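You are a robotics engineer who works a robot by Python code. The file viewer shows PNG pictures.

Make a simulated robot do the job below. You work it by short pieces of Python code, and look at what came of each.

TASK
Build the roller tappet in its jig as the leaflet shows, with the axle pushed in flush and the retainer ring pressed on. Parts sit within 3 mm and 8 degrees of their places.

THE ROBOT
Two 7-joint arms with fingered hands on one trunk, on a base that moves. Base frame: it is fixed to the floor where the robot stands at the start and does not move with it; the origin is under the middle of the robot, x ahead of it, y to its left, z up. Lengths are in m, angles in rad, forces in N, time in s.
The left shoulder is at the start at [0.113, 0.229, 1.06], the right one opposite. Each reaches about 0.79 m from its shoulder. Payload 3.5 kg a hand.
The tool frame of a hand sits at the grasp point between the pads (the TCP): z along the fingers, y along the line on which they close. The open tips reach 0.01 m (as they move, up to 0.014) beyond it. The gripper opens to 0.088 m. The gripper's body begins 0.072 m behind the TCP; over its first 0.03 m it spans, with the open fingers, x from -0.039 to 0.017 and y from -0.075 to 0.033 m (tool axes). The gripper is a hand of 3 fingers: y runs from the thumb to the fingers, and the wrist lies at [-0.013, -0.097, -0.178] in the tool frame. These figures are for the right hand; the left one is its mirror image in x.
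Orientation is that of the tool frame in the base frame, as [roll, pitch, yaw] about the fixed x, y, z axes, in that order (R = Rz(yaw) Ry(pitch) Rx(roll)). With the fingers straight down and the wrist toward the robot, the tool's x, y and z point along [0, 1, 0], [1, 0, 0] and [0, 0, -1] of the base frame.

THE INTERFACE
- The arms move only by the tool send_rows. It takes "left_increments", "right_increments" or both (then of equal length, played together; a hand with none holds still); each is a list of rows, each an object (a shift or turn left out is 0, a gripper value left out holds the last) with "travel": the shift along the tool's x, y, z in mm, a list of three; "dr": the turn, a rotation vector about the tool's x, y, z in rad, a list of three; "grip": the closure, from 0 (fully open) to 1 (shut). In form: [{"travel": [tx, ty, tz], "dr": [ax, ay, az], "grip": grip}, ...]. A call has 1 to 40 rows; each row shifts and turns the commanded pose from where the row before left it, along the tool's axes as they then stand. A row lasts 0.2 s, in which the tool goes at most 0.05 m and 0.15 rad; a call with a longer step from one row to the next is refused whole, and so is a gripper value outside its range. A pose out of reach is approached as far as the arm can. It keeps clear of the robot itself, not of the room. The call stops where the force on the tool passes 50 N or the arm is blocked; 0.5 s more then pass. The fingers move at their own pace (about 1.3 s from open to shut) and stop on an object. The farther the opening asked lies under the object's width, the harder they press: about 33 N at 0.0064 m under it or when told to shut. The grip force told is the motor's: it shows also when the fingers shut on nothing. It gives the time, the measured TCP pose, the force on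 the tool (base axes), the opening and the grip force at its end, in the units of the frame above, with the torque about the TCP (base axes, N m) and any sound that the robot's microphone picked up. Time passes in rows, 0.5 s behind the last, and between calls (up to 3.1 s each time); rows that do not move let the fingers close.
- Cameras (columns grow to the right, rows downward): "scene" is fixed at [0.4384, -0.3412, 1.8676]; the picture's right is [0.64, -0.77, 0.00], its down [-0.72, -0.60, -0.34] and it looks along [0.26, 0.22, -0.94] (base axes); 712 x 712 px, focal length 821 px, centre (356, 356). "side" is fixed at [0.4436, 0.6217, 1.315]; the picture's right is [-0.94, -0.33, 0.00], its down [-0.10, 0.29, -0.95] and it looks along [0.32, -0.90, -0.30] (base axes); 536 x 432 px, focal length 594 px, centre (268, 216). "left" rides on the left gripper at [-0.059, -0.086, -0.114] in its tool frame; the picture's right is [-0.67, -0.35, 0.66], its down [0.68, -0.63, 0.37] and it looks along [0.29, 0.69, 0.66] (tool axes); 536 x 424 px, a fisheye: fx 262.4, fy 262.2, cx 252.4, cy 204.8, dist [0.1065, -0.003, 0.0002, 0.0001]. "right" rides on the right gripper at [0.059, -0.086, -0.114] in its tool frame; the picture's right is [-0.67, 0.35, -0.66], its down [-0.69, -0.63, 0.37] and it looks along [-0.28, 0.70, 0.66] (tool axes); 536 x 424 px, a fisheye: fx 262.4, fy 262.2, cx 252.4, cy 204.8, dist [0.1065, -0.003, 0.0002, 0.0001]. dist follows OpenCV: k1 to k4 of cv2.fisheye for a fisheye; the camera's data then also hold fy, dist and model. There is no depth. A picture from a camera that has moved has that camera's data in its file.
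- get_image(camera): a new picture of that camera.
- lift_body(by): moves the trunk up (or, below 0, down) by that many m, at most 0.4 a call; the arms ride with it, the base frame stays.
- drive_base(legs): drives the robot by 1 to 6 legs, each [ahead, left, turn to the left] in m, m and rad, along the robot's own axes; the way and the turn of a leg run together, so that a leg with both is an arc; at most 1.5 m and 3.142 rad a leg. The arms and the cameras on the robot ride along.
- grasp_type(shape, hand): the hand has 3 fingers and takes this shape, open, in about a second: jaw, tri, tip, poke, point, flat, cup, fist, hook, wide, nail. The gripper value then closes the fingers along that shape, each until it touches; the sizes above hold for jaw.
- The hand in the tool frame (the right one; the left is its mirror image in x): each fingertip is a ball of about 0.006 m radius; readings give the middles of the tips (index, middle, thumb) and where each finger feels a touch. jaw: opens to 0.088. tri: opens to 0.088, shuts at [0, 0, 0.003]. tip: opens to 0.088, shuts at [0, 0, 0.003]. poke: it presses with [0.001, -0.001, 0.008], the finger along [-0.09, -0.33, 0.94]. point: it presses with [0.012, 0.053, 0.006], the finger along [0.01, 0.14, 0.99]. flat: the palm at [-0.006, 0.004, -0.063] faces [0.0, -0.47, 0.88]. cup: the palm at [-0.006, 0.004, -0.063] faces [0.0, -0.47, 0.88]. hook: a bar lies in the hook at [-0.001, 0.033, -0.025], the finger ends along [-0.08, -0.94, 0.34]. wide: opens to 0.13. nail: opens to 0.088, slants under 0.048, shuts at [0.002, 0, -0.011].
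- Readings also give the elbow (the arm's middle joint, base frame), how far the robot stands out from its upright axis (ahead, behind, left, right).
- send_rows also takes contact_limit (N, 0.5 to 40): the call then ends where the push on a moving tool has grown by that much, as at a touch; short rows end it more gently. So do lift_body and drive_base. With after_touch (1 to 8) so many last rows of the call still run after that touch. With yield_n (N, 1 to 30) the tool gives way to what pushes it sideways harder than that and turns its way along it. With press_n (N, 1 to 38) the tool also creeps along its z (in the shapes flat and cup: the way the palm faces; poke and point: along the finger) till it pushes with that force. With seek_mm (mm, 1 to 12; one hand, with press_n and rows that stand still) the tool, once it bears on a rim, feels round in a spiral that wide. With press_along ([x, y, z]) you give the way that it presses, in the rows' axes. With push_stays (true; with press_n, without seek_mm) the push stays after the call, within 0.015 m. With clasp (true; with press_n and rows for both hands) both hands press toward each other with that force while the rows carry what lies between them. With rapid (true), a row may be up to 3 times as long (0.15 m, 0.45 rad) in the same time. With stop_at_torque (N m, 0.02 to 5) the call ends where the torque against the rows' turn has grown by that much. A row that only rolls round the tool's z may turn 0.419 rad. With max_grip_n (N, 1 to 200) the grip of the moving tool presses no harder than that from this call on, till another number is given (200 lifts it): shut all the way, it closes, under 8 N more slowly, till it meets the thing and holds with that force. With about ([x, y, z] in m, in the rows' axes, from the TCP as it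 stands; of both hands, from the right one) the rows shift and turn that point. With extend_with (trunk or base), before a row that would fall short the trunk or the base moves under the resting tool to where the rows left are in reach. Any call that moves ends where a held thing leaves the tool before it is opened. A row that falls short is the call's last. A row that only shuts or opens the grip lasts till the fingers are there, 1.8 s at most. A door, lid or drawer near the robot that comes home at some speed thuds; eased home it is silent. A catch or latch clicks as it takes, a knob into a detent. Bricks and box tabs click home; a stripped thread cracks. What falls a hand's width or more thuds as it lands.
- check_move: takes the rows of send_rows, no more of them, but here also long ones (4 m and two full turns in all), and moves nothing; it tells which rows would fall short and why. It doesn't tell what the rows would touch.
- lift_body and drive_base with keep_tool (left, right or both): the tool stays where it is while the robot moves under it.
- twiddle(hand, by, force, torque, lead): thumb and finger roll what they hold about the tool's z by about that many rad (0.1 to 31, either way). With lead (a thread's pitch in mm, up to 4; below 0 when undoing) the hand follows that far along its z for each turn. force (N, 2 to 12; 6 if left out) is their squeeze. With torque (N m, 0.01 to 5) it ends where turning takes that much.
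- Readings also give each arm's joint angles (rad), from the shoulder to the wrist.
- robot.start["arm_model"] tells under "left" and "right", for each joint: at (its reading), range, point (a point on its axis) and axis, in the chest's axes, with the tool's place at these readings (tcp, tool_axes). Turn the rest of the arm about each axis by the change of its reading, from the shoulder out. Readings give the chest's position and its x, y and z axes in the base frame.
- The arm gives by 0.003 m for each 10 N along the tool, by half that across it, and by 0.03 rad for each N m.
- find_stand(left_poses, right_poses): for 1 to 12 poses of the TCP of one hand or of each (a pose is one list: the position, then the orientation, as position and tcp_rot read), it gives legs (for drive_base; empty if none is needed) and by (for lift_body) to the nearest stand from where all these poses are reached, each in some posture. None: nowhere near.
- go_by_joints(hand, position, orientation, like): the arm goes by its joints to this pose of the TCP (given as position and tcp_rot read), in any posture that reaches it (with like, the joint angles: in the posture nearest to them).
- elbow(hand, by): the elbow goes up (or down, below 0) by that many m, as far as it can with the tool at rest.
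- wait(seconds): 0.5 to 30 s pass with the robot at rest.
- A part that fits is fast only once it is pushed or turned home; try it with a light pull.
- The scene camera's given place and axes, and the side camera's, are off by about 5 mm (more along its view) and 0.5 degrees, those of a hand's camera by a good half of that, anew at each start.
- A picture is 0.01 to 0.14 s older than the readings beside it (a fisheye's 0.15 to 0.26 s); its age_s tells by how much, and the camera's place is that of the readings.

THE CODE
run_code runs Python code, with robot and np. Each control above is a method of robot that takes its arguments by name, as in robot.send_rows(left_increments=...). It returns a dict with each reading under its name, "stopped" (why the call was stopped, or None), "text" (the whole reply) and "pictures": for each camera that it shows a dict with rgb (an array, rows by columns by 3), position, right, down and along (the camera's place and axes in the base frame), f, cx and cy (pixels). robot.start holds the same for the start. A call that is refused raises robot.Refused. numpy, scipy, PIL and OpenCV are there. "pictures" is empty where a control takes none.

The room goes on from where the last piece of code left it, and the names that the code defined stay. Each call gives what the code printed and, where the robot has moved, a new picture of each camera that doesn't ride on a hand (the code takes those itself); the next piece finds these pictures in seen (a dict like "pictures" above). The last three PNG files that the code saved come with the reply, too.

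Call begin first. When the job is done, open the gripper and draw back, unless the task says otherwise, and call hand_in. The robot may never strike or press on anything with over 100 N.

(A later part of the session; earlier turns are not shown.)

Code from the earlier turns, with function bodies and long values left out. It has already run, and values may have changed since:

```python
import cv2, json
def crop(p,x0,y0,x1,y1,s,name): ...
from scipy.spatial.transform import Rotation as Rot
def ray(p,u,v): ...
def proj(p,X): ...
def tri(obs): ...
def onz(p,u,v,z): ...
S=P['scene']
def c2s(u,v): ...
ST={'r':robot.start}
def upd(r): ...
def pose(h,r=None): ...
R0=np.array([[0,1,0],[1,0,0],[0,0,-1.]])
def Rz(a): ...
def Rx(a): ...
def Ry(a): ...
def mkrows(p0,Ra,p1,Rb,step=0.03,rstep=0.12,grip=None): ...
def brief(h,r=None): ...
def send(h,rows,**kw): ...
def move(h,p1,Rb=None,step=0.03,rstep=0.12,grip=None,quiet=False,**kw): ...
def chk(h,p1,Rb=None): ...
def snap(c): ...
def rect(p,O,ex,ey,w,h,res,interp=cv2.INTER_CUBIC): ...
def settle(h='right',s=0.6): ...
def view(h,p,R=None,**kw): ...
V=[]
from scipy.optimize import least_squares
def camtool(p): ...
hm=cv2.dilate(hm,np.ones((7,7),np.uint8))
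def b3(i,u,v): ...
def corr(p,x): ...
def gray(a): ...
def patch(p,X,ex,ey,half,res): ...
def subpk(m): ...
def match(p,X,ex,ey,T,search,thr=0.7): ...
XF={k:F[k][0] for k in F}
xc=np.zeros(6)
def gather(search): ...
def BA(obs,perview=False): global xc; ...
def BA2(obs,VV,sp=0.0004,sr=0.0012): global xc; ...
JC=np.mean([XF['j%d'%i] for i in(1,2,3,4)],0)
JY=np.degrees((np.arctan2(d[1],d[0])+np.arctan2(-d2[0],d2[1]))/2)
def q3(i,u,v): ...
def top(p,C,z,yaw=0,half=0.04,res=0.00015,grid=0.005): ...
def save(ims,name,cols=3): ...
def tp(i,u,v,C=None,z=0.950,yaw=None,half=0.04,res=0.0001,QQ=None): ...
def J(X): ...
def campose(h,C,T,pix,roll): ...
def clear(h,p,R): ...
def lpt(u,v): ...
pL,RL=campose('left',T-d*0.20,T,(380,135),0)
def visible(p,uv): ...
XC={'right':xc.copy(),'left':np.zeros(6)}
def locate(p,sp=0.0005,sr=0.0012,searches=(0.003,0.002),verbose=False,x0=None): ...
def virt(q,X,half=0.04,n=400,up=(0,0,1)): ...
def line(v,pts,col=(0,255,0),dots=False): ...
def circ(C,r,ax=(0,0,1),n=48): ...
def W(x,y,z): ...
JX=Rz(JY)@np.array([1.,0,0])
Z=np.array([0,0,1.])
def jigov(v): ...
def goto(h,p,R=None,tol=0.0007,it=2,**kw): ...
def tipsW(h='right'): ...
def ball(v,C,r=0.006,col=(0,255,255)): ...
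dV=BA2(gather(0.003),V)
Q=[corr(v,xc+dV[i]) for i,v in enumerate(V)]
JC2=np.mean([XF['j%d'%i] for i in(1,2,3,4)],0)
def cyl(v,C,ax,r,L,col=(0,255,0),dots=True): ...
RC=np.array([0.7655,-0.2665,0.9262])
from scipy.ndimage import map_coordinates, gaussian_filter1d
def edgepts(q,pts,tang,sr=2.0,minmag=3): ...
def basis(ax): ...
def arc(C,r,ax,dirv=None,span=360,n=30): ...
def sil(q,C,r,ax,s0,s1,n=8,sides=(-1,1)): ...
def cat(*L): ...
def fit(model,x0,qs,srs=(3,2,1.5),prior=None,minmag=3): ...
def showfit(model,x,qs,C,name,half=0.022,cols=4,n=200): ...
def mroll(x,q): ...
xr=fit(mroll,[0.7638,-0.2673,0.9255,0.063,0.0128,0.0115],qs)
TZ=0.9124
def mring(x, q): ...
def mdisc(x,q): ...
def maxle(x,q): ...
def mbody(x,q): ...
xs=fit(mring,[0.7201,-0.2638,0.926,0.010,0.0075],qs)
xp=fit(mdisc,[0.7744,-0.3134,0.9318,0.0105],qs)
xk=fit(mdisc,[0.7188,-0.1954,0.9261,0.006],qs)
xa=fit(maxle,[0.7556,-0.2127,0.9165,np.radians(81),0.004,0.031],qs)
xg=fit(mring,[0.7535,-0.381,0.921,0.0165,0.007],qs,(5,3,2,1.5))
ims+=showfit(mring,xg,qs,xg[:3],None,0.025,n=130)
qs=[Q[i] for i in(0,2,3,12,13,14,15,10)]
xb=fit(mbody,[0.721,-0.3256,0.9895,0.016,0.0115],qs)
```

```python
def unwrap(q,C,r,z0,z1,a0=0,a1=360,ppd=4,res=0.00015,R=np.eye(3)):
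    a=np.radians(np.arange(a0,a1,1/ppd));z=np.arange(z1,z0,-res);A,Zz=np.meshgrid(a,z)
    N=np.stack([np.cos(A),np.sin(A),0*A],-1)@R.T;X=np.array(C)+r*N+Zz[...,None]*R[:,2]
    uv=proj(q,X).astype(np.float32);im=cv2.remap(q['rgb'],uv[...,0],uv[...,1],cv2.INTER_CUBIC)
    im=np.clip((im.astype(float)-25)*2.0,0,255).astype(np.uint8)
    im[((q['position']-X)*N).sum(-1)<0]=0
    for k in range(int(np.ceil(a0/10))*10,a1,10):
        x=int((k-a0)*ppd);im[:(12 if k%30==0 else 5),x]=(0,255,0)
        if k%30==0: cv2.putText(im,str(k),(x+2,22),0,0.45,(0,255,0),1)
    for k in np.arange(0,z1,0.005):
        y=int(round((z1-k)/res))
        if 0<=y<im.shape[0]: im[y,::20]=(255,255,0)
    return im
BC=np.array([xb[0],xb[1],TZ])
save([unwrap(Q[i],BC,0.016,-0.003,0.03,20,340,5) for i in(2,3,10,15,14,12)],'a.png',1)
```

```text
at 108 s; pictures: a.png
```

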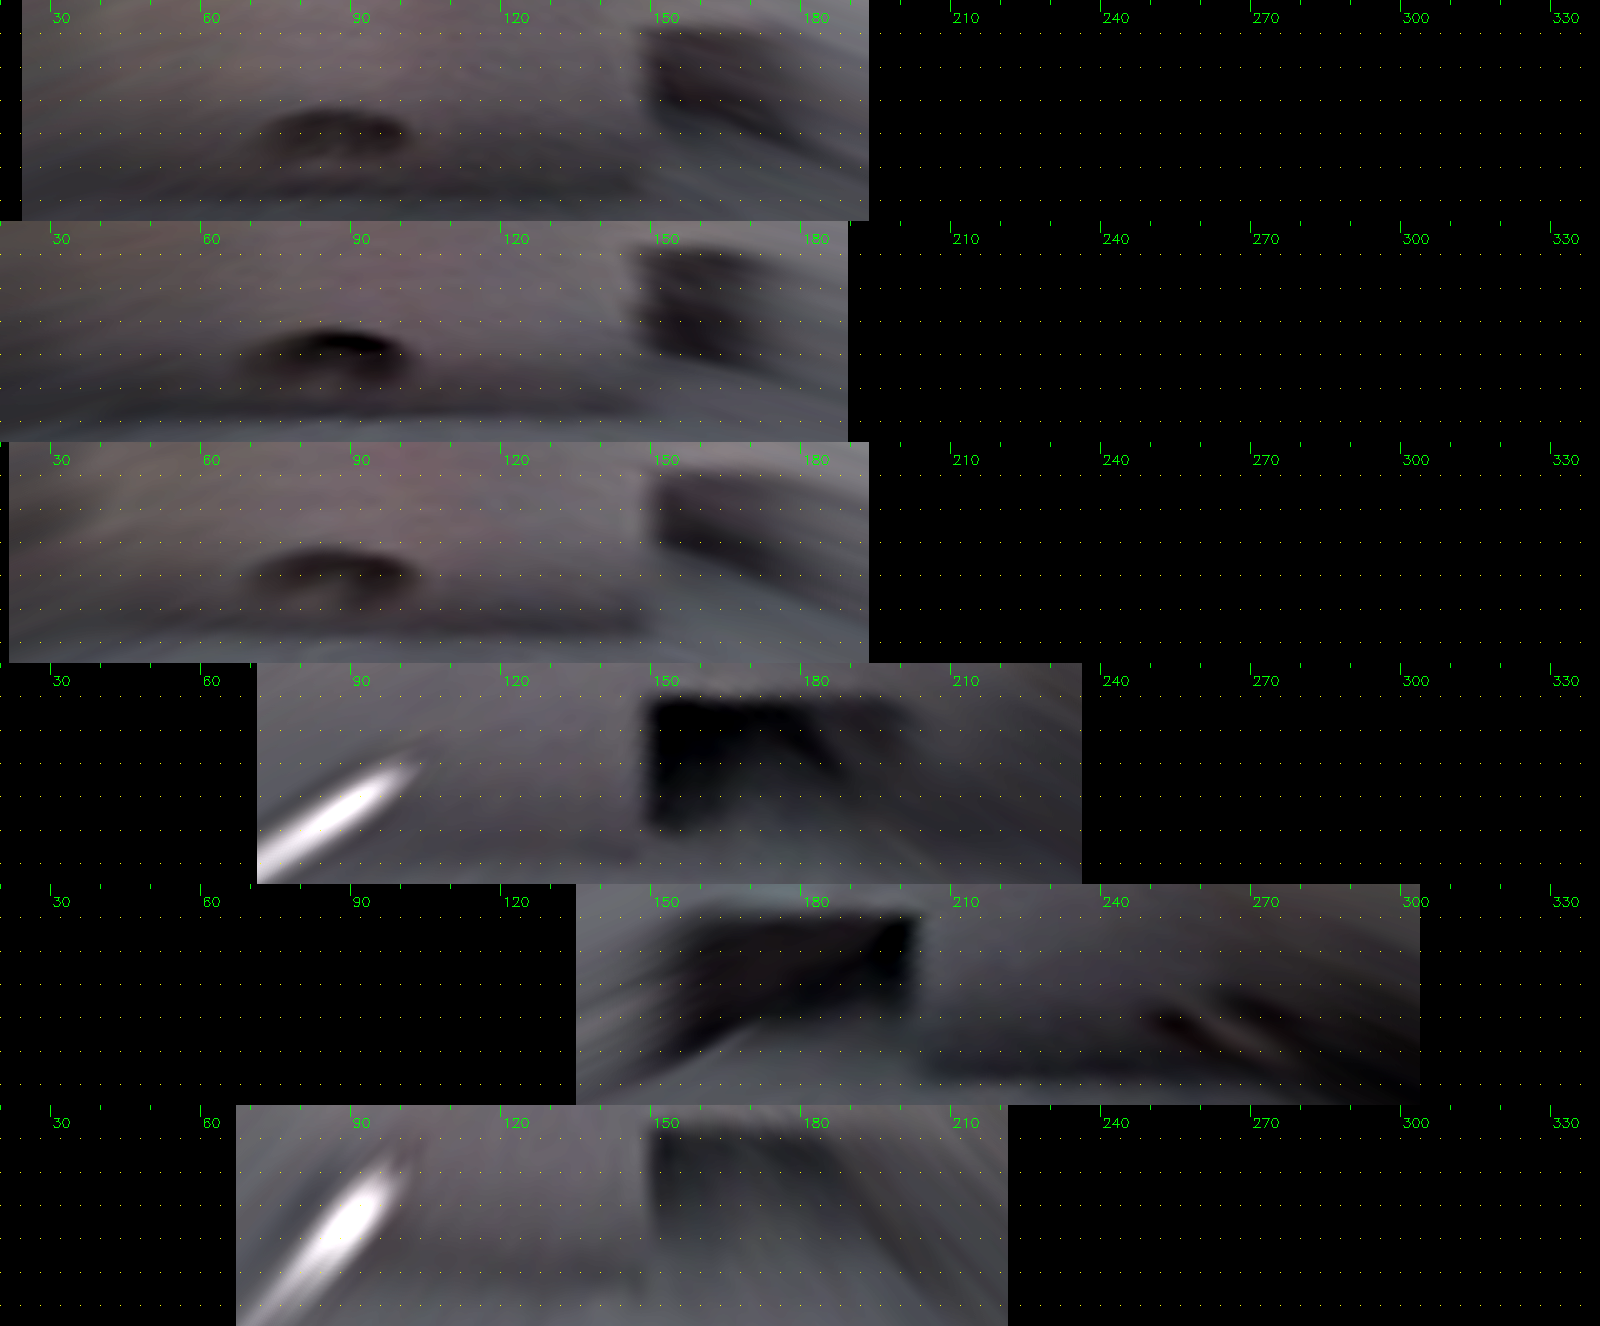

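```python
def pl(p,R): return [float(a) for a in p]+[float(a) for a in Rot.from_matrix(R).as_euler('xyz')]
def tiltY(R,a): return R@Ry(a)
RA_place=Ry(-25)@Rz(93.6)@R0
RA_pick=Rz(-101.7)@RA_place
RA_place2=Ry(-25)@Rz(-86.4)@R0
RA_pick2=Rz(78.3)@RA_place2
poses={'roller':(xr[:3]+[0,0,0.012],R0),'bodypick':(xb[:3]-[0,0,0.02],Rz(42)@R0),'bodyplace':(W(0,0,95),Rz(-41)@R0),'axpick':(xa[:3],RA_pick),'axplace':(W(-34,0,12),RA_place),'axpick2':(xa[:3],RA_pick2),'axplace2':(W(-34,0,12),RA_place2),'ring':(xg[:3],R0),'ringplace':(W(0,0,100),R0)}
for k,(p,R) in poses.items():
    print(k,'|',robot.find_stand(right_poses=[pl(p,R)])['text'][:200].replace('\n',' '),'|',chk('right',p,R)[:230].replace('\n',' '))
print(robot.find_stand(right_poses=[pl(*poses[k]) for k in poses if k[-1]!='2'])['text'])
```

```text
roller | legs: [[0.075, 0.0, 0.0]] by: -0.1 | every row is in reach right fingertips at the last pose, as now bent (base frame): [[0.783, -0.267, 0.935], [0.762, -0.274, 0.978], [0.748, -0.267, 0.935]]
bodypick | legs: [[0.15, 0.0, 0.0]] by: 0.0 | every row is in reach right fingertips at the last pose, as now bent (base frame): [[0.736, -0.314, 0.968], [0.725, -0.332, 1.011], [0.71, -0.337, 0.968]]
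bodyplace | legs: [[0.15, 0.075, 0.0]] by: 0.0 | right hand would fall short: row 7 (row 7: the arm is stretched; short by 0.028 m and 0.052 rad; no clear posture reaches the last pose from here; it does with the base 0.1 m ahead and 0.0 to the left; it does with the tool turned
axpick | legs: [[0.075, 0.0, 0.0]] by: -0.1 | every row is in reach right fingertips at the last pose, as now bent (base frame): [[0.775, -0.215, 0.914], [0.758, -0.201, 0.957], [0.74, -0.21, 0.915]]
axplace | legs: [[0.075, 0.0, 0.0]] by: 0.0 | every row is in reach right fingertips at the last pose, as now bent (base frame): [[0.684, 0.005, 0.96], [0.673, -0.014, 1.002], [0.686, -0.03, 0.961]]
axpick2 | legs: [[0.075, 0.0, 0.0]] by: 0.0 | every row is in reach right fingertips at the last pose, as now bent (base frame): [[0.775, -0.213, 0.915], [0.751, -0.234, 0.951], [0.741, -0.208, 0.914]]
axplace2 | legs: [[0.15, 0.0, 0.0]] by: 0.0 | every row is in reach right fingertips at the last pose, as now bent (base frame): [[0.686, -0.029, 0.96], [0.661, -0.009, 0.996], [0.684, 0.006, 0.959]]
ring | legs: [[0.075, -0.075, 0.0]] by: 0.0 | every row is in reach right fingertips at the last pose, as now bent (base frame): [[0.769, -0.381, 0.92], [0.749, -0.388, 0.963], [0.734, -0.381, 0.92]]
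ringplace | legs: [[0.15, 0.0, 0.0]] by: 0.0 | every row is in reach right fingertips at the last pose, as now bent (base frame): [[0.735, -0.009, 1.048], [0.715, -0.016, 1.091], [0.7, -0.009, 1.048]]
legs: [[0.15, 0.075, 0.0]]
by: 0.0
at 108 s; pictures: scene, side
```

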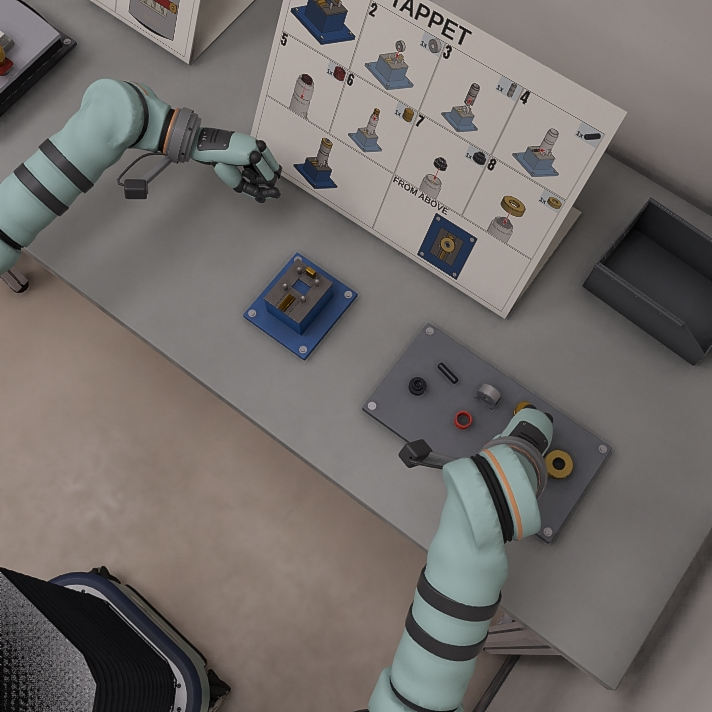

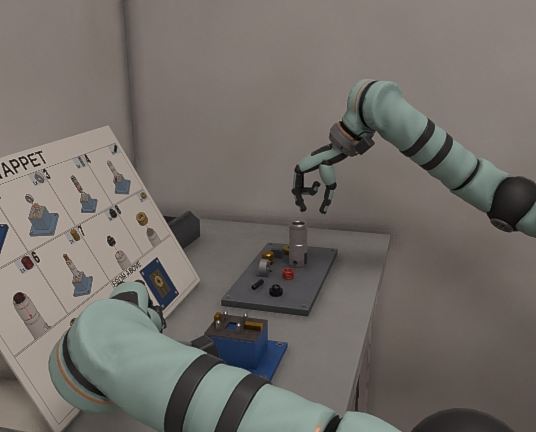

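```python
print('base front',onz(S,195,650,0.25),onz(S,110,578,0.25),'table edge',onz(S,300,457,0.895),onz(S,500,606,0.895))
move('left',pL+[-0.04,0.03,0.08],RL)
move('right',[0.68,-0.26,1.07],R0)
r=upd(robot.drive_base(legs=[[0.12,0.0,0.0]],keep_tool='both'));print(r['text'])
```

```text
base front [ 0.254  -0.1061  0.25  ] [0.2438 0.1082 0.25  ] table edge [ 0.5677 -0.1453  0.895 ] [ 0.5834 -0.4331  0.895 ]
left t 110.1 pos [0.7353 0.1189 1.0604] rot [2.503, 0.226, 0.548] F [0.5, -0.4, -0.3] M [0.02, 0.01, 0.02] w 0.0 gf 0.1 stop None
right t 111.4 pos [ 0.68   -0.2593  1.0709] rot [3.136, -0.002, 1.572] F [0.6, 0.0, 0.2] M [0.01, -0.03, 0.0] w 0.0214 gf 0.0 stop None
t: 114.8
left_position: [0.7352, 0.1188, 1.0599]
left_tcp_rot: [2.503, 0.223, 0.551]
left_contact_force: [0.2, -0.4, 0.0]
left_moment: [0.01, -0.05, -0.01]
left_grip_width: 0.0
left_finger_force: 0.1
left_shape: fist
left_fingertips: [[-0.0042, -0.005, -0.0498], [0.0088, -0.006, -0.048], [-0.0158, 0.0156, -0.0159]]
left_joint angles: [1.325, 1.089, -0.447, 1.655, 2.14, -1.019, 0.122]
left_elbow: [0.4558, 0.4426, 1.0011]
right_position: [0.6799, -0.2614, 1.0701]
right_tcp_rot: [3.137, -0.001, 1.57]
right_contact_force: [-0.1, -0.1, 0.0]
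right_moment: [0.0, 0.03, 0.01]
right_grip_width: 0.0214
right_finger_force: 0.0
right_shape: tip
right_fingertips: [[-0.0001, 0.0173, 0.0024], [-0.0071, -0.0027, -0.0394], [0.0003, -0.0178, 0.0026]]
right_joint angles: [1.585, 1.281, -0.506, 1.841, 2.094, -2.222, 1.604]
right_elbow: [0.4422, -0.4564, 1.0816]
trunk travel left (down, up): [-0.122, 0.333]
robot x, y, heading: [0.1206, 0.0026, -0.002]
stands out: [0.638, 0.257, 0.518, 0.534]
chest position: [0.1794, -0.0006, 1.0351]
chest axes: [[0.9567, -0.0013, -0.2911], [0.0014, 1.0, 0.0001], [0.2911, -0.0005, 0.9567]]
at 115 s; pictures: scene, side
```

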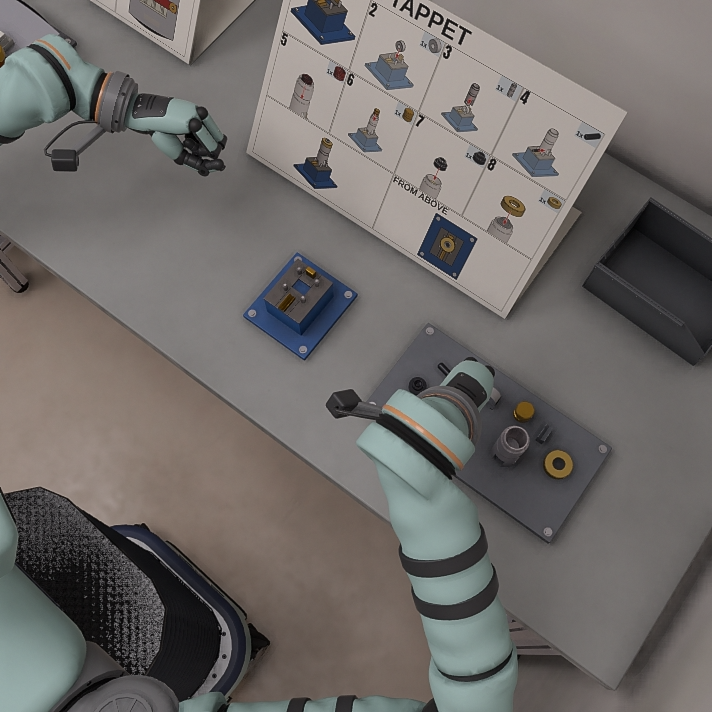

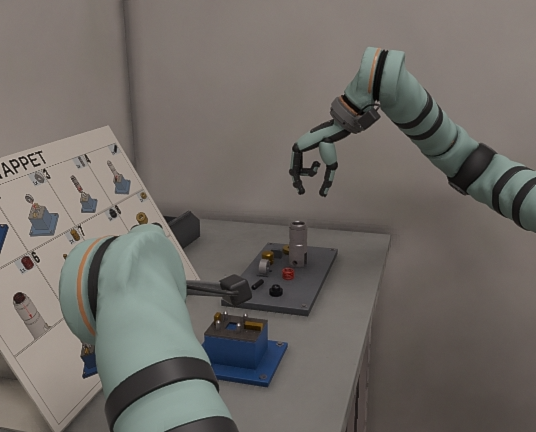

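```python
cs=np.array([camtool(q)[0] for q in Q]);cR=Rot.from_matrix([camtool(q)[1] for q in Q])
print(cs.mean(0),cs.std(0)*1000,(cR*cR.mean().inv()).as_rotvec().std(0)*1000)
CTr=(cs.mean(0),cR.mean().as_matrix())
def tcpvis(q):
    Rc=np.stack([q['right'],q['down'],q['along']],1);R=Rc@CTr[1].T
    return q['position']-R@CTr[0],R
def look(verbose=True):
    q=locate(snap('right'),verbose=verbose);p,R=tcpvis(q);q['vp'],q['vR']=p,R
    if verbose: print('vis tcp',p,'vis-meas mm',((p-q['tp'])*1000).round(2),'rot deg',np.degrees(Rot.from_matrix(R@q['tR'].T).as_rotvec()).round(2))
    return q
move('left',pL,RL,contact_limit=8)
send('right',[{'grip':0.70}])
RR=Rz(2.5)@R0
goto('right',xr[:3]+[0,0,0.06],RR)
q=look();print(ST['r']['right_fingertips'],ST['r']['left_elbow'],ST['r']['right_elbow'])
v=virt(q,xr[:3]+[0,0,0.02],0.06);line(v,mroll(xr,q)[0],dots=True)
for t in tipsW(): ball(v,t)
save([v['rgb']],'a.png')
```

```text
[ 0.0578 -0.0853 -0.1127] [0.5781 0.9844 0.6154] [1.1687 1.1179 1.2775]
left t 119.6 pos [0.7778 0.0872 0.9782] rot [2.502, 0.224, 0.548] F [0.7, -0.3, -0.2] M [0.04, -0.01, -0.04] w 0.0 gf 0.1 stop None
right t 122.4 pos [ 0.7637 -0.2679  0.9852] rot [3.138, -0.002, 1.609] F [-0.6, -0.3, -0.3] M [-0.05, 0.0, 0.0] w 0.0248 gf 0.0 stop None
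loc right ['L4', 'L6'] rms 0.06 [-0.07 -0.07 -0.31  0.36 -0.03 -0.22]
vis tcp [ 0.764  -0.2672  0.9846] vis-meas mm [ 0.3   0.65 -0.55] rot deg [0.03 0.06 0.01]
[[-0.0004, 0.0191, 0.0025], [-0.0071, -0.0027, -0.0394], [0.0, -0.02, 0.0028]] [0.4789, 0.3995, 0.9535] [0.4735, -0.4306, 1.01]
at 122 s; pictures: scene, side, a.png
```

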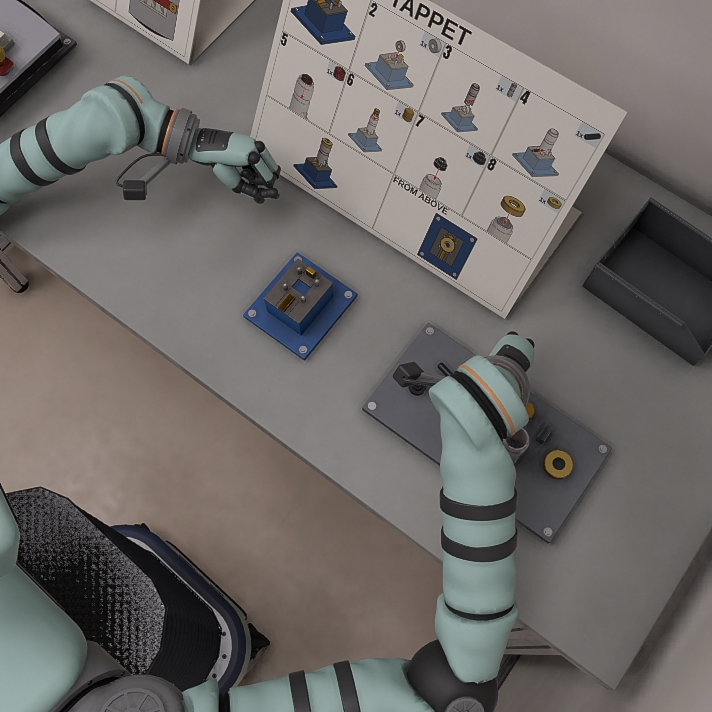

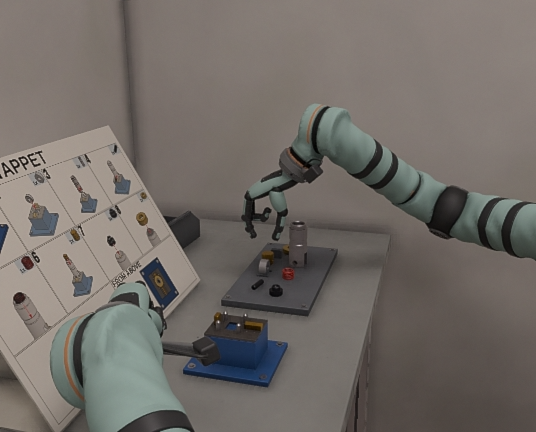

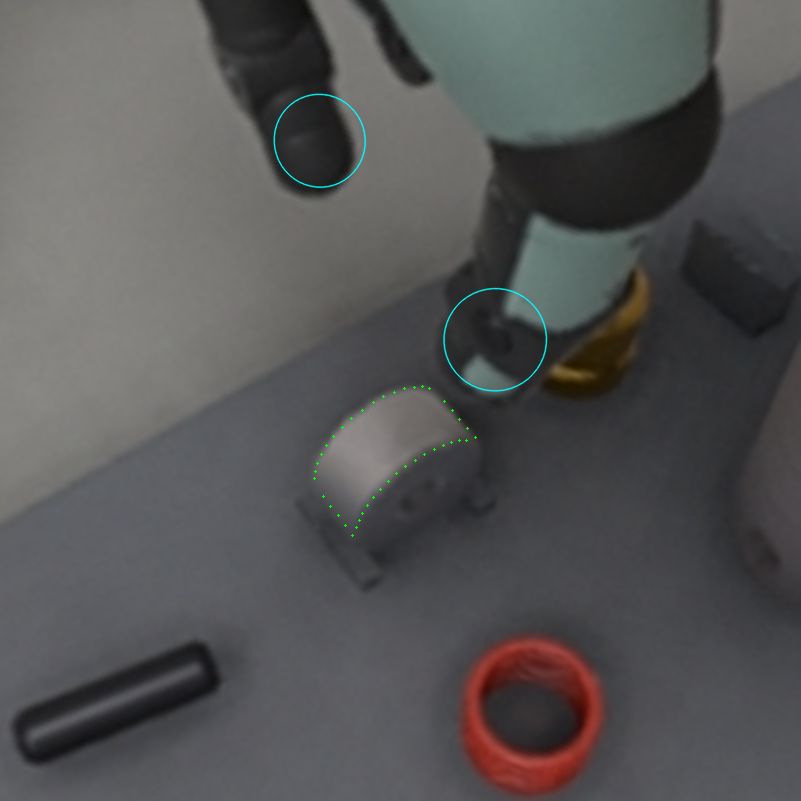

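```python
r=upd(robot.elbow(hand='left',by=0.06));print(r['left_elbow'],r['left_position'])
move('right',xr[:3]+[0,0,0.025],RR,step=0.015,quiet=True)
goto('right',xr[:3]+[0,0,0.0117],RR,step=0.005,contact_limit=4)
q=look()
def tipsV(q): return q['vp']+np.array(ST['r']['right_fingertips'])@q['vR'].T
v=virt(q,xr[:3]+[0,0,0.01],0.04);line(v,mroll(xr,q)[0],dots=True)
for t in tipsV(q): ball(v,t)
print((tipsV(q)-xr[:3])*1000)
ql=locate(snap('left'),0.001,0.002,verbose=True);v2=virt(ql,xr[:3]+[0,0,0.01],0.04)
save([v['rgb'],v2['rgb']],'a.png')
```

```text
[0.4727, 0.4271, 1.012] [0.7781, 0.0875, 0.9785]
right t 128.7 pos [ 0.7647 -0.2678  0.9367] rot [3.136, 0.004, 1.609] F [0.0, 0.7, -0.2] M [0.0, 0.03, 0.03] w 0.0248 gf 0.1 stop None
loc right [] rms 0.00 [0. 0. 0. 0. 0. 0.]
vis tcp [ 0.7647 -0.2687  0.9373] vis-meas mm [ 0.04 -0.85  0.61] rot deg [-0.   -0.    0.06]
[[ 20.2213  -0.2416   9.5973]
 [ -1.5409  -7.6342  51.4002]
 [-18.8627  -1.3804   9.0743]]
loc left ['L2', 'L4', 'L5', 'L6', 'L9', 'L11', 'L13'] rms 0.11 [ 0.4  -1.14  0.34  0.4   0.85  0.82]
at 129 s; pictures: scene, side, a.png
```

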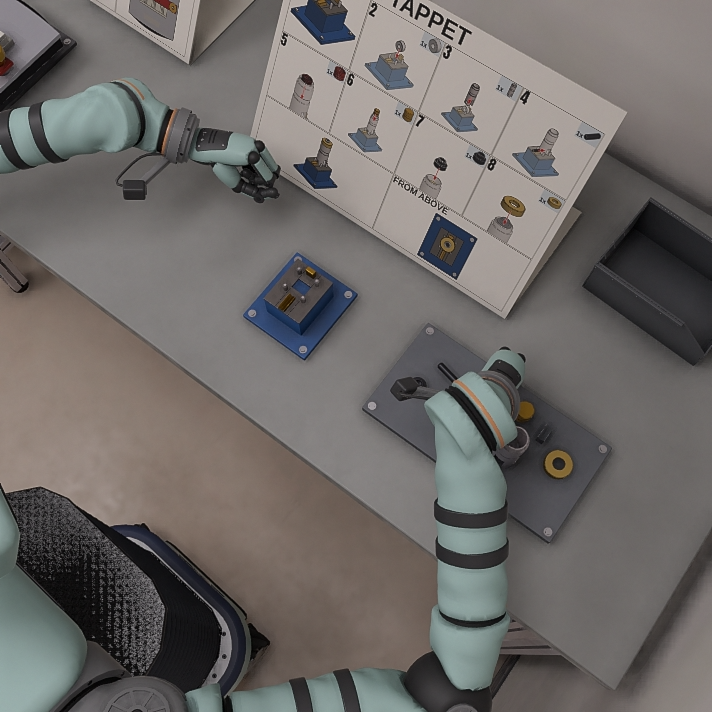

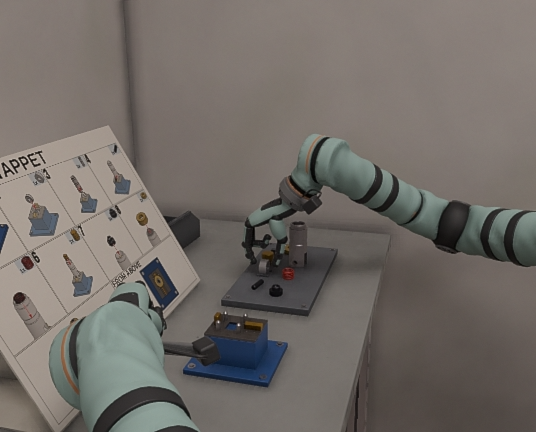

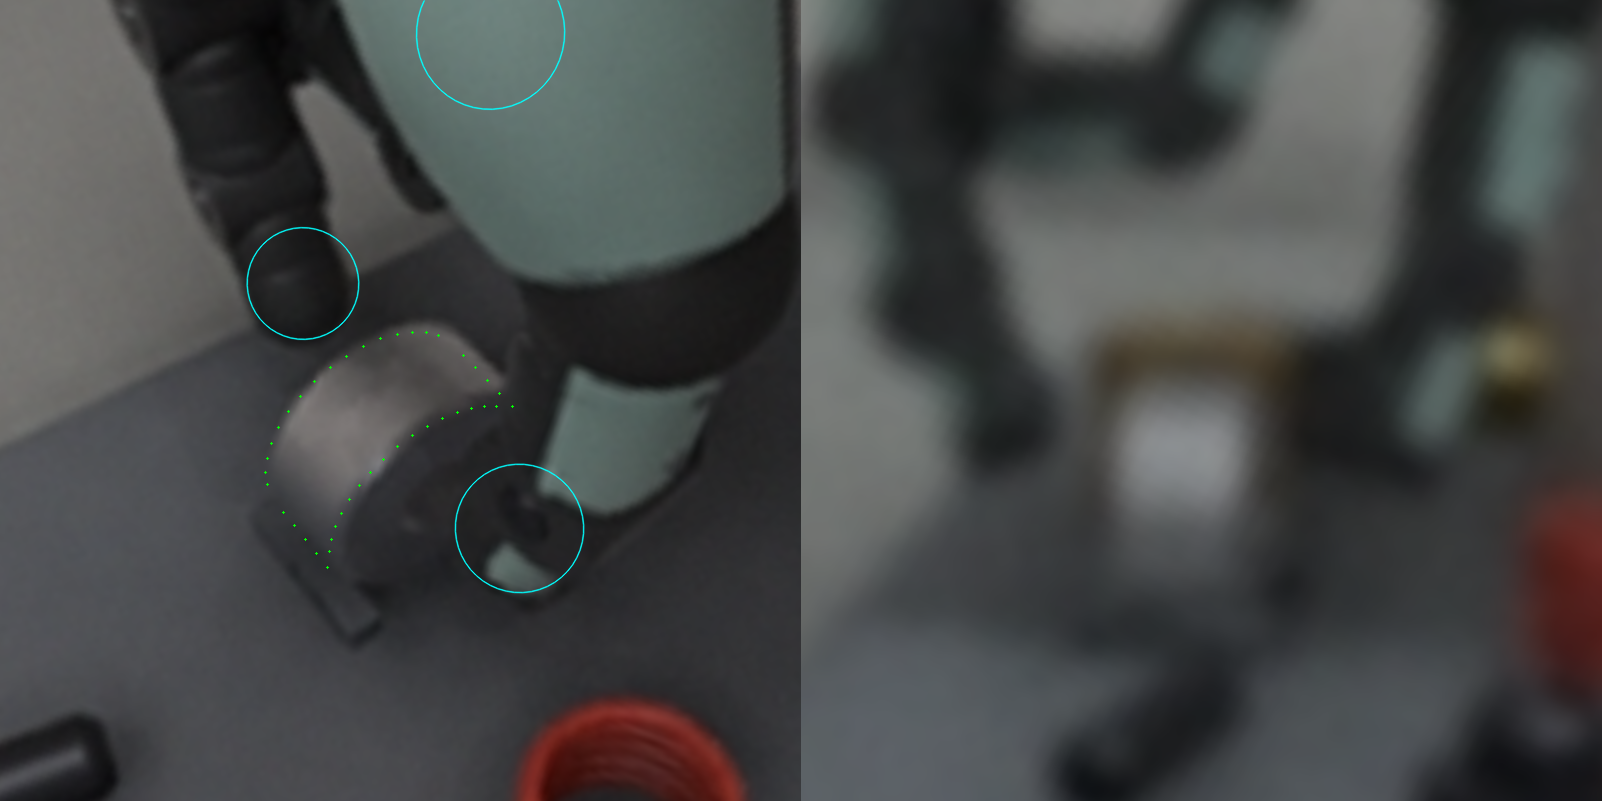

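```python
def extra(r=None):
    r=r or ST['r']
    for l in r['text'].split('\n'):
        k=l.split(':')[0]
        if k.startswith('left_') or k in('t','right_position','right_tcp_rot','right_contact_force','right_moment','right_grip_width','right_finger_force','right_shape','right_joint angles','right_elbow','trunk travel left (down, up)','robot x, y, heading','stands out','chest position','chest axes',"right joints allow a turn about the tool's z of"): continue
        print('  ',l)
r=send('right',[{'grip':1.0}],max_grip_n=7.5);settle();brief('right');extra()
q0=look()
move('right',pose('right')[0]+[0,0,0.03],step=0.008);settle();extra()
q=look()
Rp,RR_=pose('right')
inh=q0['vR'].T@(xr[:3]-q0['vp']);print(inh)
x1=np.r_[q['vp']+q['vR']@inh,xr[3:]]
ims=showfit(mroll,xr,[q0],xr[:3],None,0.03,n=300)+showfit(mroll,x1,[q],x1[:3],None,0.03,n=300)
save(ims,'a.png')
```

```text
right t 130.8 pos [ 0.7647 -0.2679  0.9366] rot [3.136, 0.004, 1.609] F [0.2, 0.0, -0.1] M [0.0, -0.02, 0.0] w 0.0082 gf 7.6 stop None
   right_mean force: [0.11, -0.18, 0.13]
   right_fingertips: [[-0.0003, 0.0102, 0.0029], [-0.0061, -0.0036, -0.0483], [0.0001, -0.0108, 0.0019]]
   right_touch: [[0.0001, 0.0065, 0.0043], -, [-0.0002, -0.0072, 0.0033]]
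loc right [] rms 0.00 [0. 0. 0. 0. 0. 0.]
vis tcp [ 0.7647 -0.2688  0.9372] vis-meas mm [ 0.04 -0.85  0.61] rot deg [ 0.   -0.    0.06]
right t 132.1 pos [ 0.7657 -0.2669  0.9676] rot [3.136, 0.004, 1.609] F [-0.1, 0.6, 0.0] M [0.02, 0.0, -0.02] w 0.0082 gf 7.1 stop None
   right_mean force: [0.15, 0.19, -0.83]
   right_fingertips: [[-0.0003, 0.0102, 0.0029], [-0.0068, -0.0019, -0.0484], [0.0001, -0.0108, 0.0019]]
   right_touch: [[-0.0005, 0.0061, 0.0023], -, [-0.0001, -0.0068, 0.0031]]
loc right ['L4'] rms 0.04 [-0.37  0.01 -0.12  0.08 -0.45 -0.28]
vis tcp [ 0.7659 -0.2664  0.9668] vis-meas mm [ 0.28  0.38 -1.06] rot deg [0.04 0.04 0.12]
[ 0.0008 -0.0011  0.0119]
at 133 s; pictures: scene, side, a.png
```

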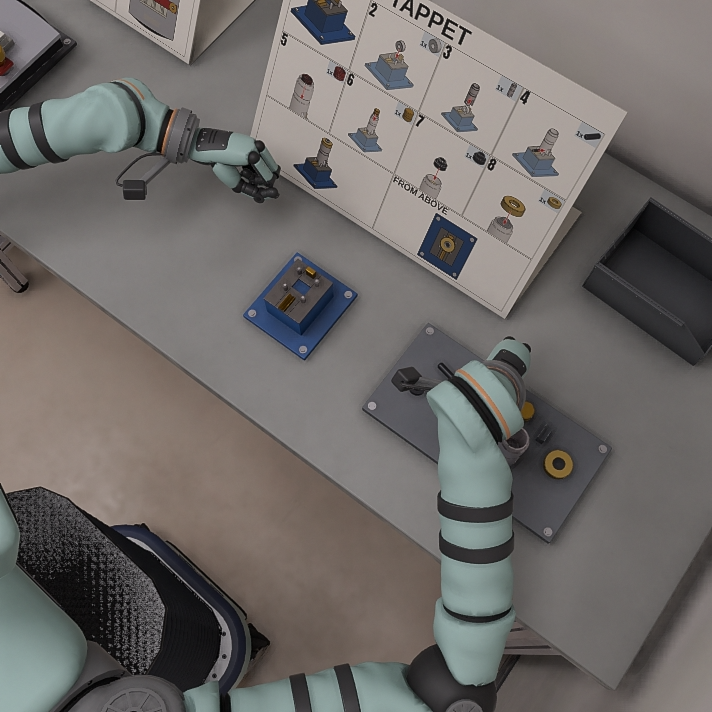

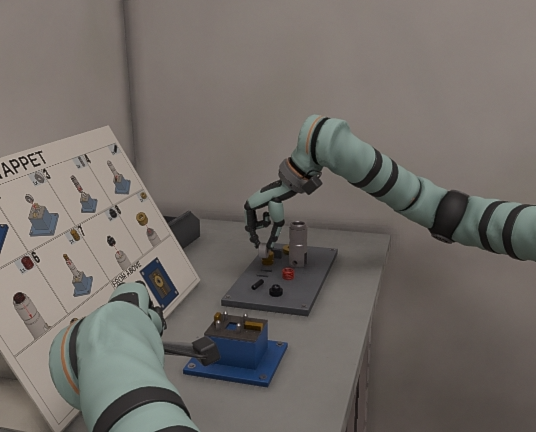

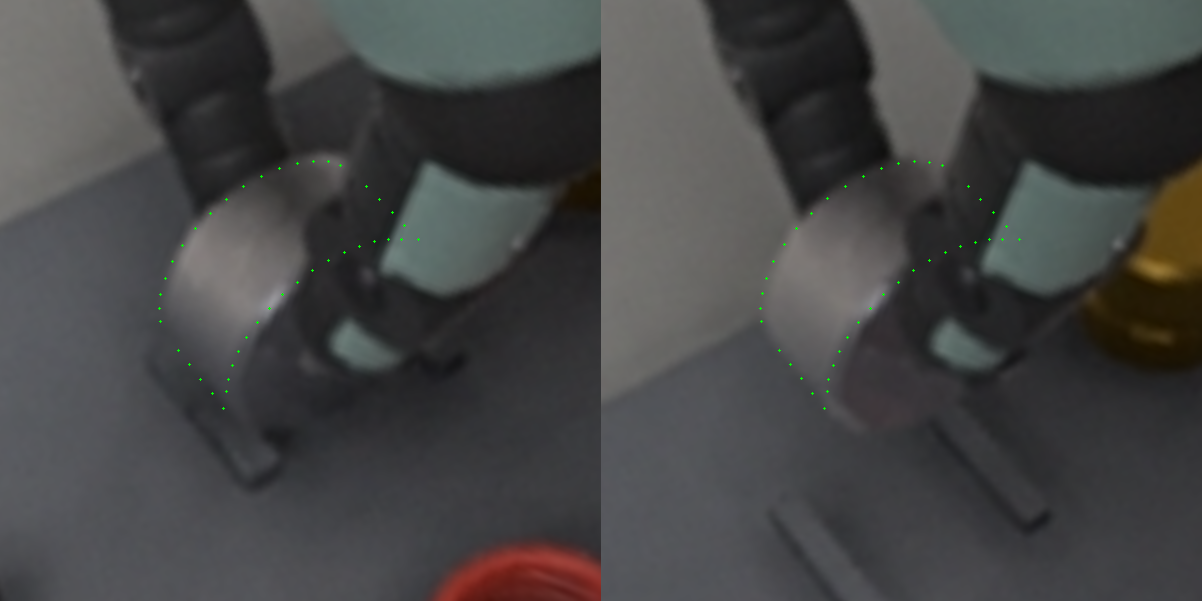

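```python
def seg(a,b,n,m=0.08):
    t=np.linspace(m,1-m,n);return a+np.outer(t,b-a),np.tile((b-a)/np.linalg.norm(b-a),(n,1))
def mjig(x,q):
    x0,x1,y0,y1,z=x[:5]*1000
    return cat(seg(W(x0,y0,z),W(x1,y0,z),14),seg(W(x0,y1,z),W(x1,y1,z),14),seg(W(x1,y0,z),W(x1,y1,z),14),seg(W(x0,y0,z),W(x0,y1,z),14))
xj=fit(mjig,[-0.040,0.0277,-0.028,0.028,0],[Q[i] for i in(4,5,6,7,8,9,10)])
def mjigL(x,q):
    x0,x1,y0,y1,z=xj*1000
    return cat(seg(W(x0,y1,-4),W(x1,y1,-4),16),seg(W(x0,y1,-5),W(x0,y1,-38),10),seg(W(x1,y1,-5),W(x1,y1,-38),10),seg(W(x0,y1,0),W(x0,y0,0),8),seg(W(x1,y1,0),W(x1,0,0),5))
def refine(q,model,xm,sp=0.0008):
    d=np.zeros(3)
    def sh(d):
        q2=dict(q);q2['position']=q['position']+d;return q2
    pts,tg=model(xm,q)
    for sr in(2.5,1.5):
        e,nn,ok=edgepts(sh(d),pts,tg,sr,2.5)
        s=least_squares(lambda d:np.r_[((proj(sh(d),pts)-e)*nn).sum(1)[ok],d/sp*0.5],d,loss='cauchy',f_scale=0.3,x_scale=0.001);d=s.x
    print('refine',q['cam'],(d*1000).round(2),'n',ok.sum(),'med %.2f'%np.median(abs(s.fun[:-3])))
    q2=sh(d)
    if 'vp' in q: q2['vp']=q['vp']+d
    return q2
def lookL(): return refine(locate(snap('left'),0.001,0.002),mjigL,None)
RJr=Rz(JY+0.5)@R0
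move('right',[0.76,-0.24,1.01],RJr,quiet=True)
move('right',W(0,0,60),RJr,quiet=True)
goto('right',W(0,0,32)-RJr@inh,RJr,step=0.01)
q=look();ql=lookL()
def mroll2(x,q):
    C=x[:3];ax=Rz(np.degrees(x[3]))@Ry(np.degrees(x[4]))@[1,0,0];r,w=0.0128,0.0122;d=q['position']-C
    if q['cam']=='right':
        dd=Rot.from_rotvec(ax*np.radians(-25)).apply(d)
        return cat(arc(C-ax*w/2,r,ax,Rot.from_rotvec(ax*np.radians(-45)).apply(d),70,10),arc(C+ax*w/2,r,ax,dd,110,16),sil(q,C,r,ax,-w*.35,w*.35,6,(1,)))
    dd=Rot.from_rotvec(ax*np.radians(-25)).apply(d)
    return cat(arc(C-ax*w/2,r,ax,dd,90,12),arc(C+ax*w/2,r,ax,dd,90,12),sil(q,C,r,ax,-w*.35,w*.35,6))
x1=np.r_[q['vp']+q['vR']@inh,np.radians(JY),0]
x2=fit(mroll2,x1,[q,ql],(2,1.5),prior=[.002,.002,.002,.05,.05]);print(J(x1[:3]),J(x2[:3]),np.degrees(x2[3:]))
ims=[]
for qq in(q,ql):
    v=virt(qq,W(0,0,22),0.04);line(v,mroll2(x2,qq)[0],dots=True);jigov(v);ims.append(v['rgb'])
save(ims,'a.png')
```

```text
fit n 363 med 0.16 [-0.0396  0.0278 -0.0277  0.0278  0.0004]
right t 139.0 pos [ 0.7165 -0.0113  0.9944] rot [3.137, 0.0, 1.642] F [-0.5, -0.3, -0.3] M [0.0, -0.02, 0.01] w 0.0082 gf 8.0 stop None
loc right ['j1', 'j2', 'j3', 'L1', 'L2', 'L3', 'L8', 'L9', 'L12', 'L13'] rms 0.18 [ 0.97  0.01  0.74 -0.02  1.5   1.84]
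vis tcp [ 0.7172 -0.0121  0.9929] vis-meas mm [ 0.75 -0.79 -1.49] rot deg [-0.02 -0.04 -0.07]
refine left [-0.31  1.24  0.46] n 46 med 0.23
fit n 54 med 0.19 [ 0.7164 -0.0121  0.9807  0.0891  0.072 ]
[ 0.7433 -0.4706 31.0223] [ 0.9714 -1.1661 30.7016] [5.1026 4.1253]
at 139 s; pictures: scene, side, a.png
```

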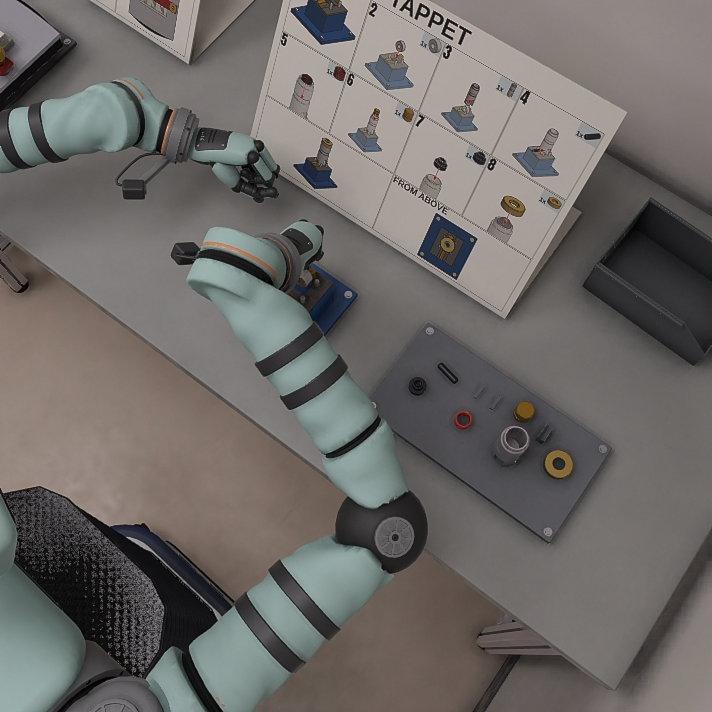

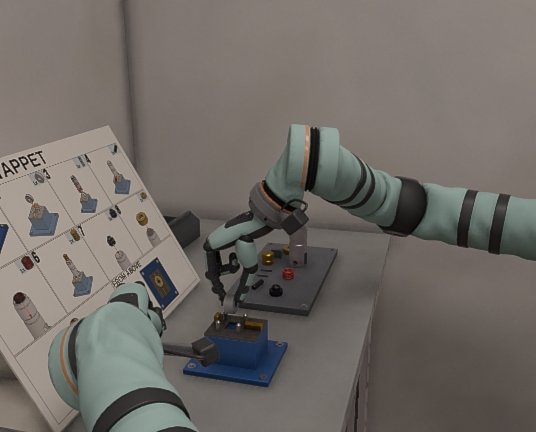

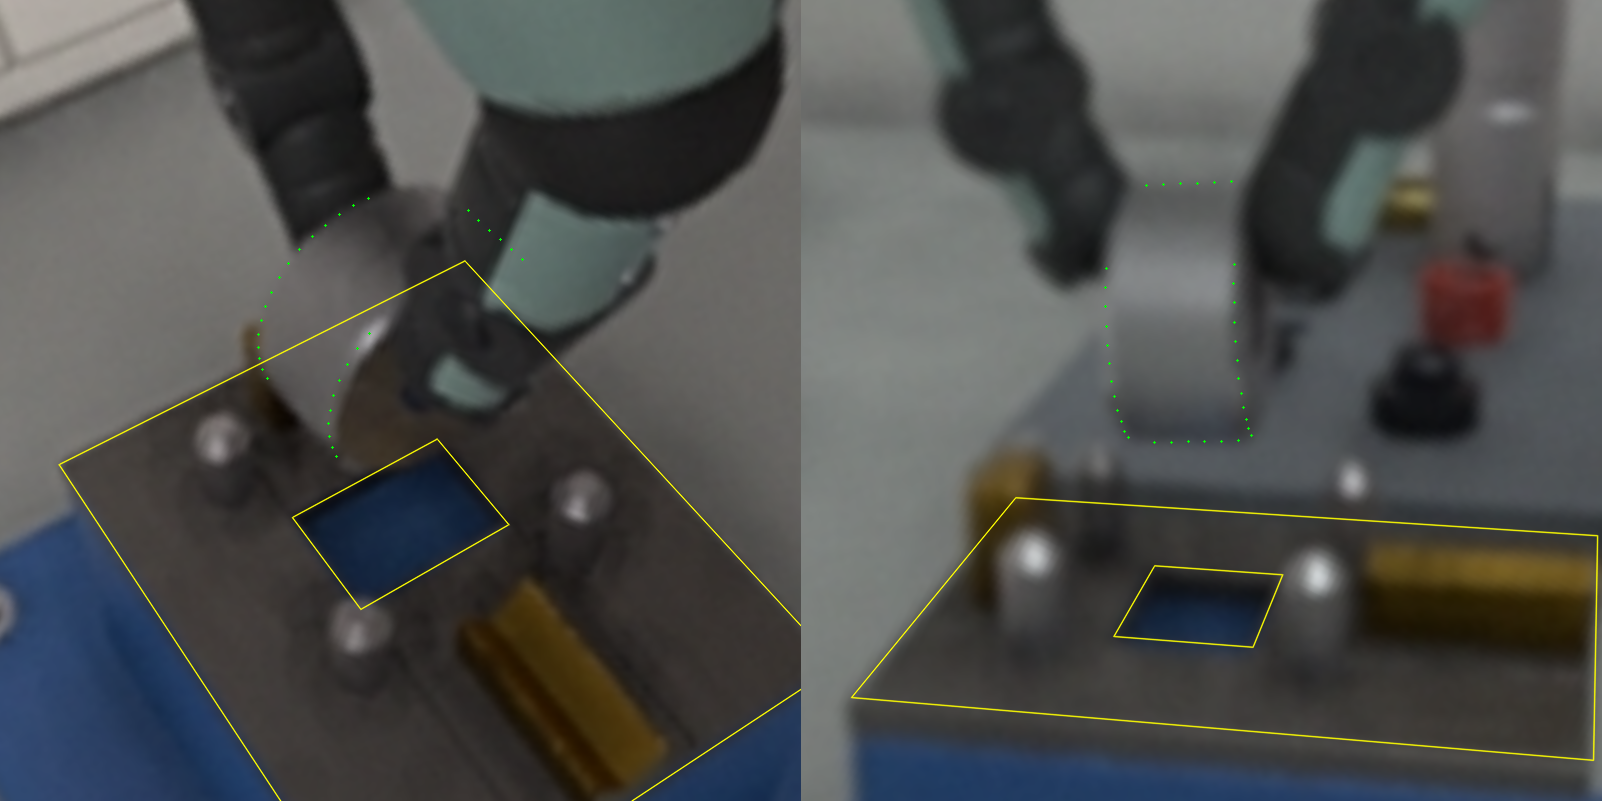

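```python
def nudge(dp,dR=None,about=None,h='right',step=0.004,wait=True,quiet=False,**kw):
    p,R=pose(h);dR=np.eye(3) if dR is None else dR
    a=p if about is None else np.array(about)
    r=move(h,a+dR@(p-a)+np.array(dp),dR@R,step=step,rstep=0.06,quiet=True,**kw)
    if r['stopped']: print('STOP',r['stopped'])
    if wait: settle(h,0.6)
    if not quiet: brief(h);print('   meanF',ST['r'].get(h+'_mean force'))
    return r
def Jd(x,y,z): return Rz(JY)@np.array([x,y,z])/1000
nudge(Jd(-1.0,0.9,-13),Rz(-1.0)@Ry(-3.5),x2[:3],contact_limit=3)
def checkroll(z,name='a.png'):
    global x2,q,ql
    q=look();ql=lookL()
    x1=np.r_[q['vp']+q['vR']@inh,np.radians(JY),0]
    x2=fit(mroll2,x1,[q,ql],(2,1.5),prior=[.002,.002,.002,.05,.05]);print(J(x1[:3]),J(x2[:3]),np.degrees(x2[3:]))
    ims=[]
    for qq in(q,ql):
        v=virt(qq,W(0,0,z),0.03);line(v,mroll2(x2,qq)[0],dots=True);jigov(v);ims.append(v['rgb'])
    save(ims,name)
inh=q['vR'].T@(x2[:3]-q['vp'])
checkroll(15)
```

```text
right t 140.8 pos [ 0.7145 -0.0087  0.9798] rot [3.085, 0.006, 1.625] F [-0.3, -0.4, 0.1] M [0.04, 0.01, 0.0] w 0.0082 gf 7.4 stop None
   meanF [0.04, -0.01, -0.32]
loc right ['j1', 'j2', 'j3', 'L1', 'L2', 'L3', 'L8', 'L9', 'L12', 'L13'] rms 0.18 [ 1.25  0.09 -0.79  0.7   0.52  0.78]
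vis tcp [ 0.7158 -0.0105  0.9789] vis-meas mm [ 1.31 -1.85 -0.91] rot deg [ 0.02 -0.01  0.01]
refine left [ 0.36  0.24 -0.07] n 42 med 0.15
fit n 59 med 0.25 [ 0.7174 -0.0111  0.9657  0.1557 -0.0426]
[ 0.2633  0.403  16.6607] [ 1.9973 -0.2988 15.7465] [ 8.9202 -2.438 ]
at 141 s; pictures: scene, side, a.png
```

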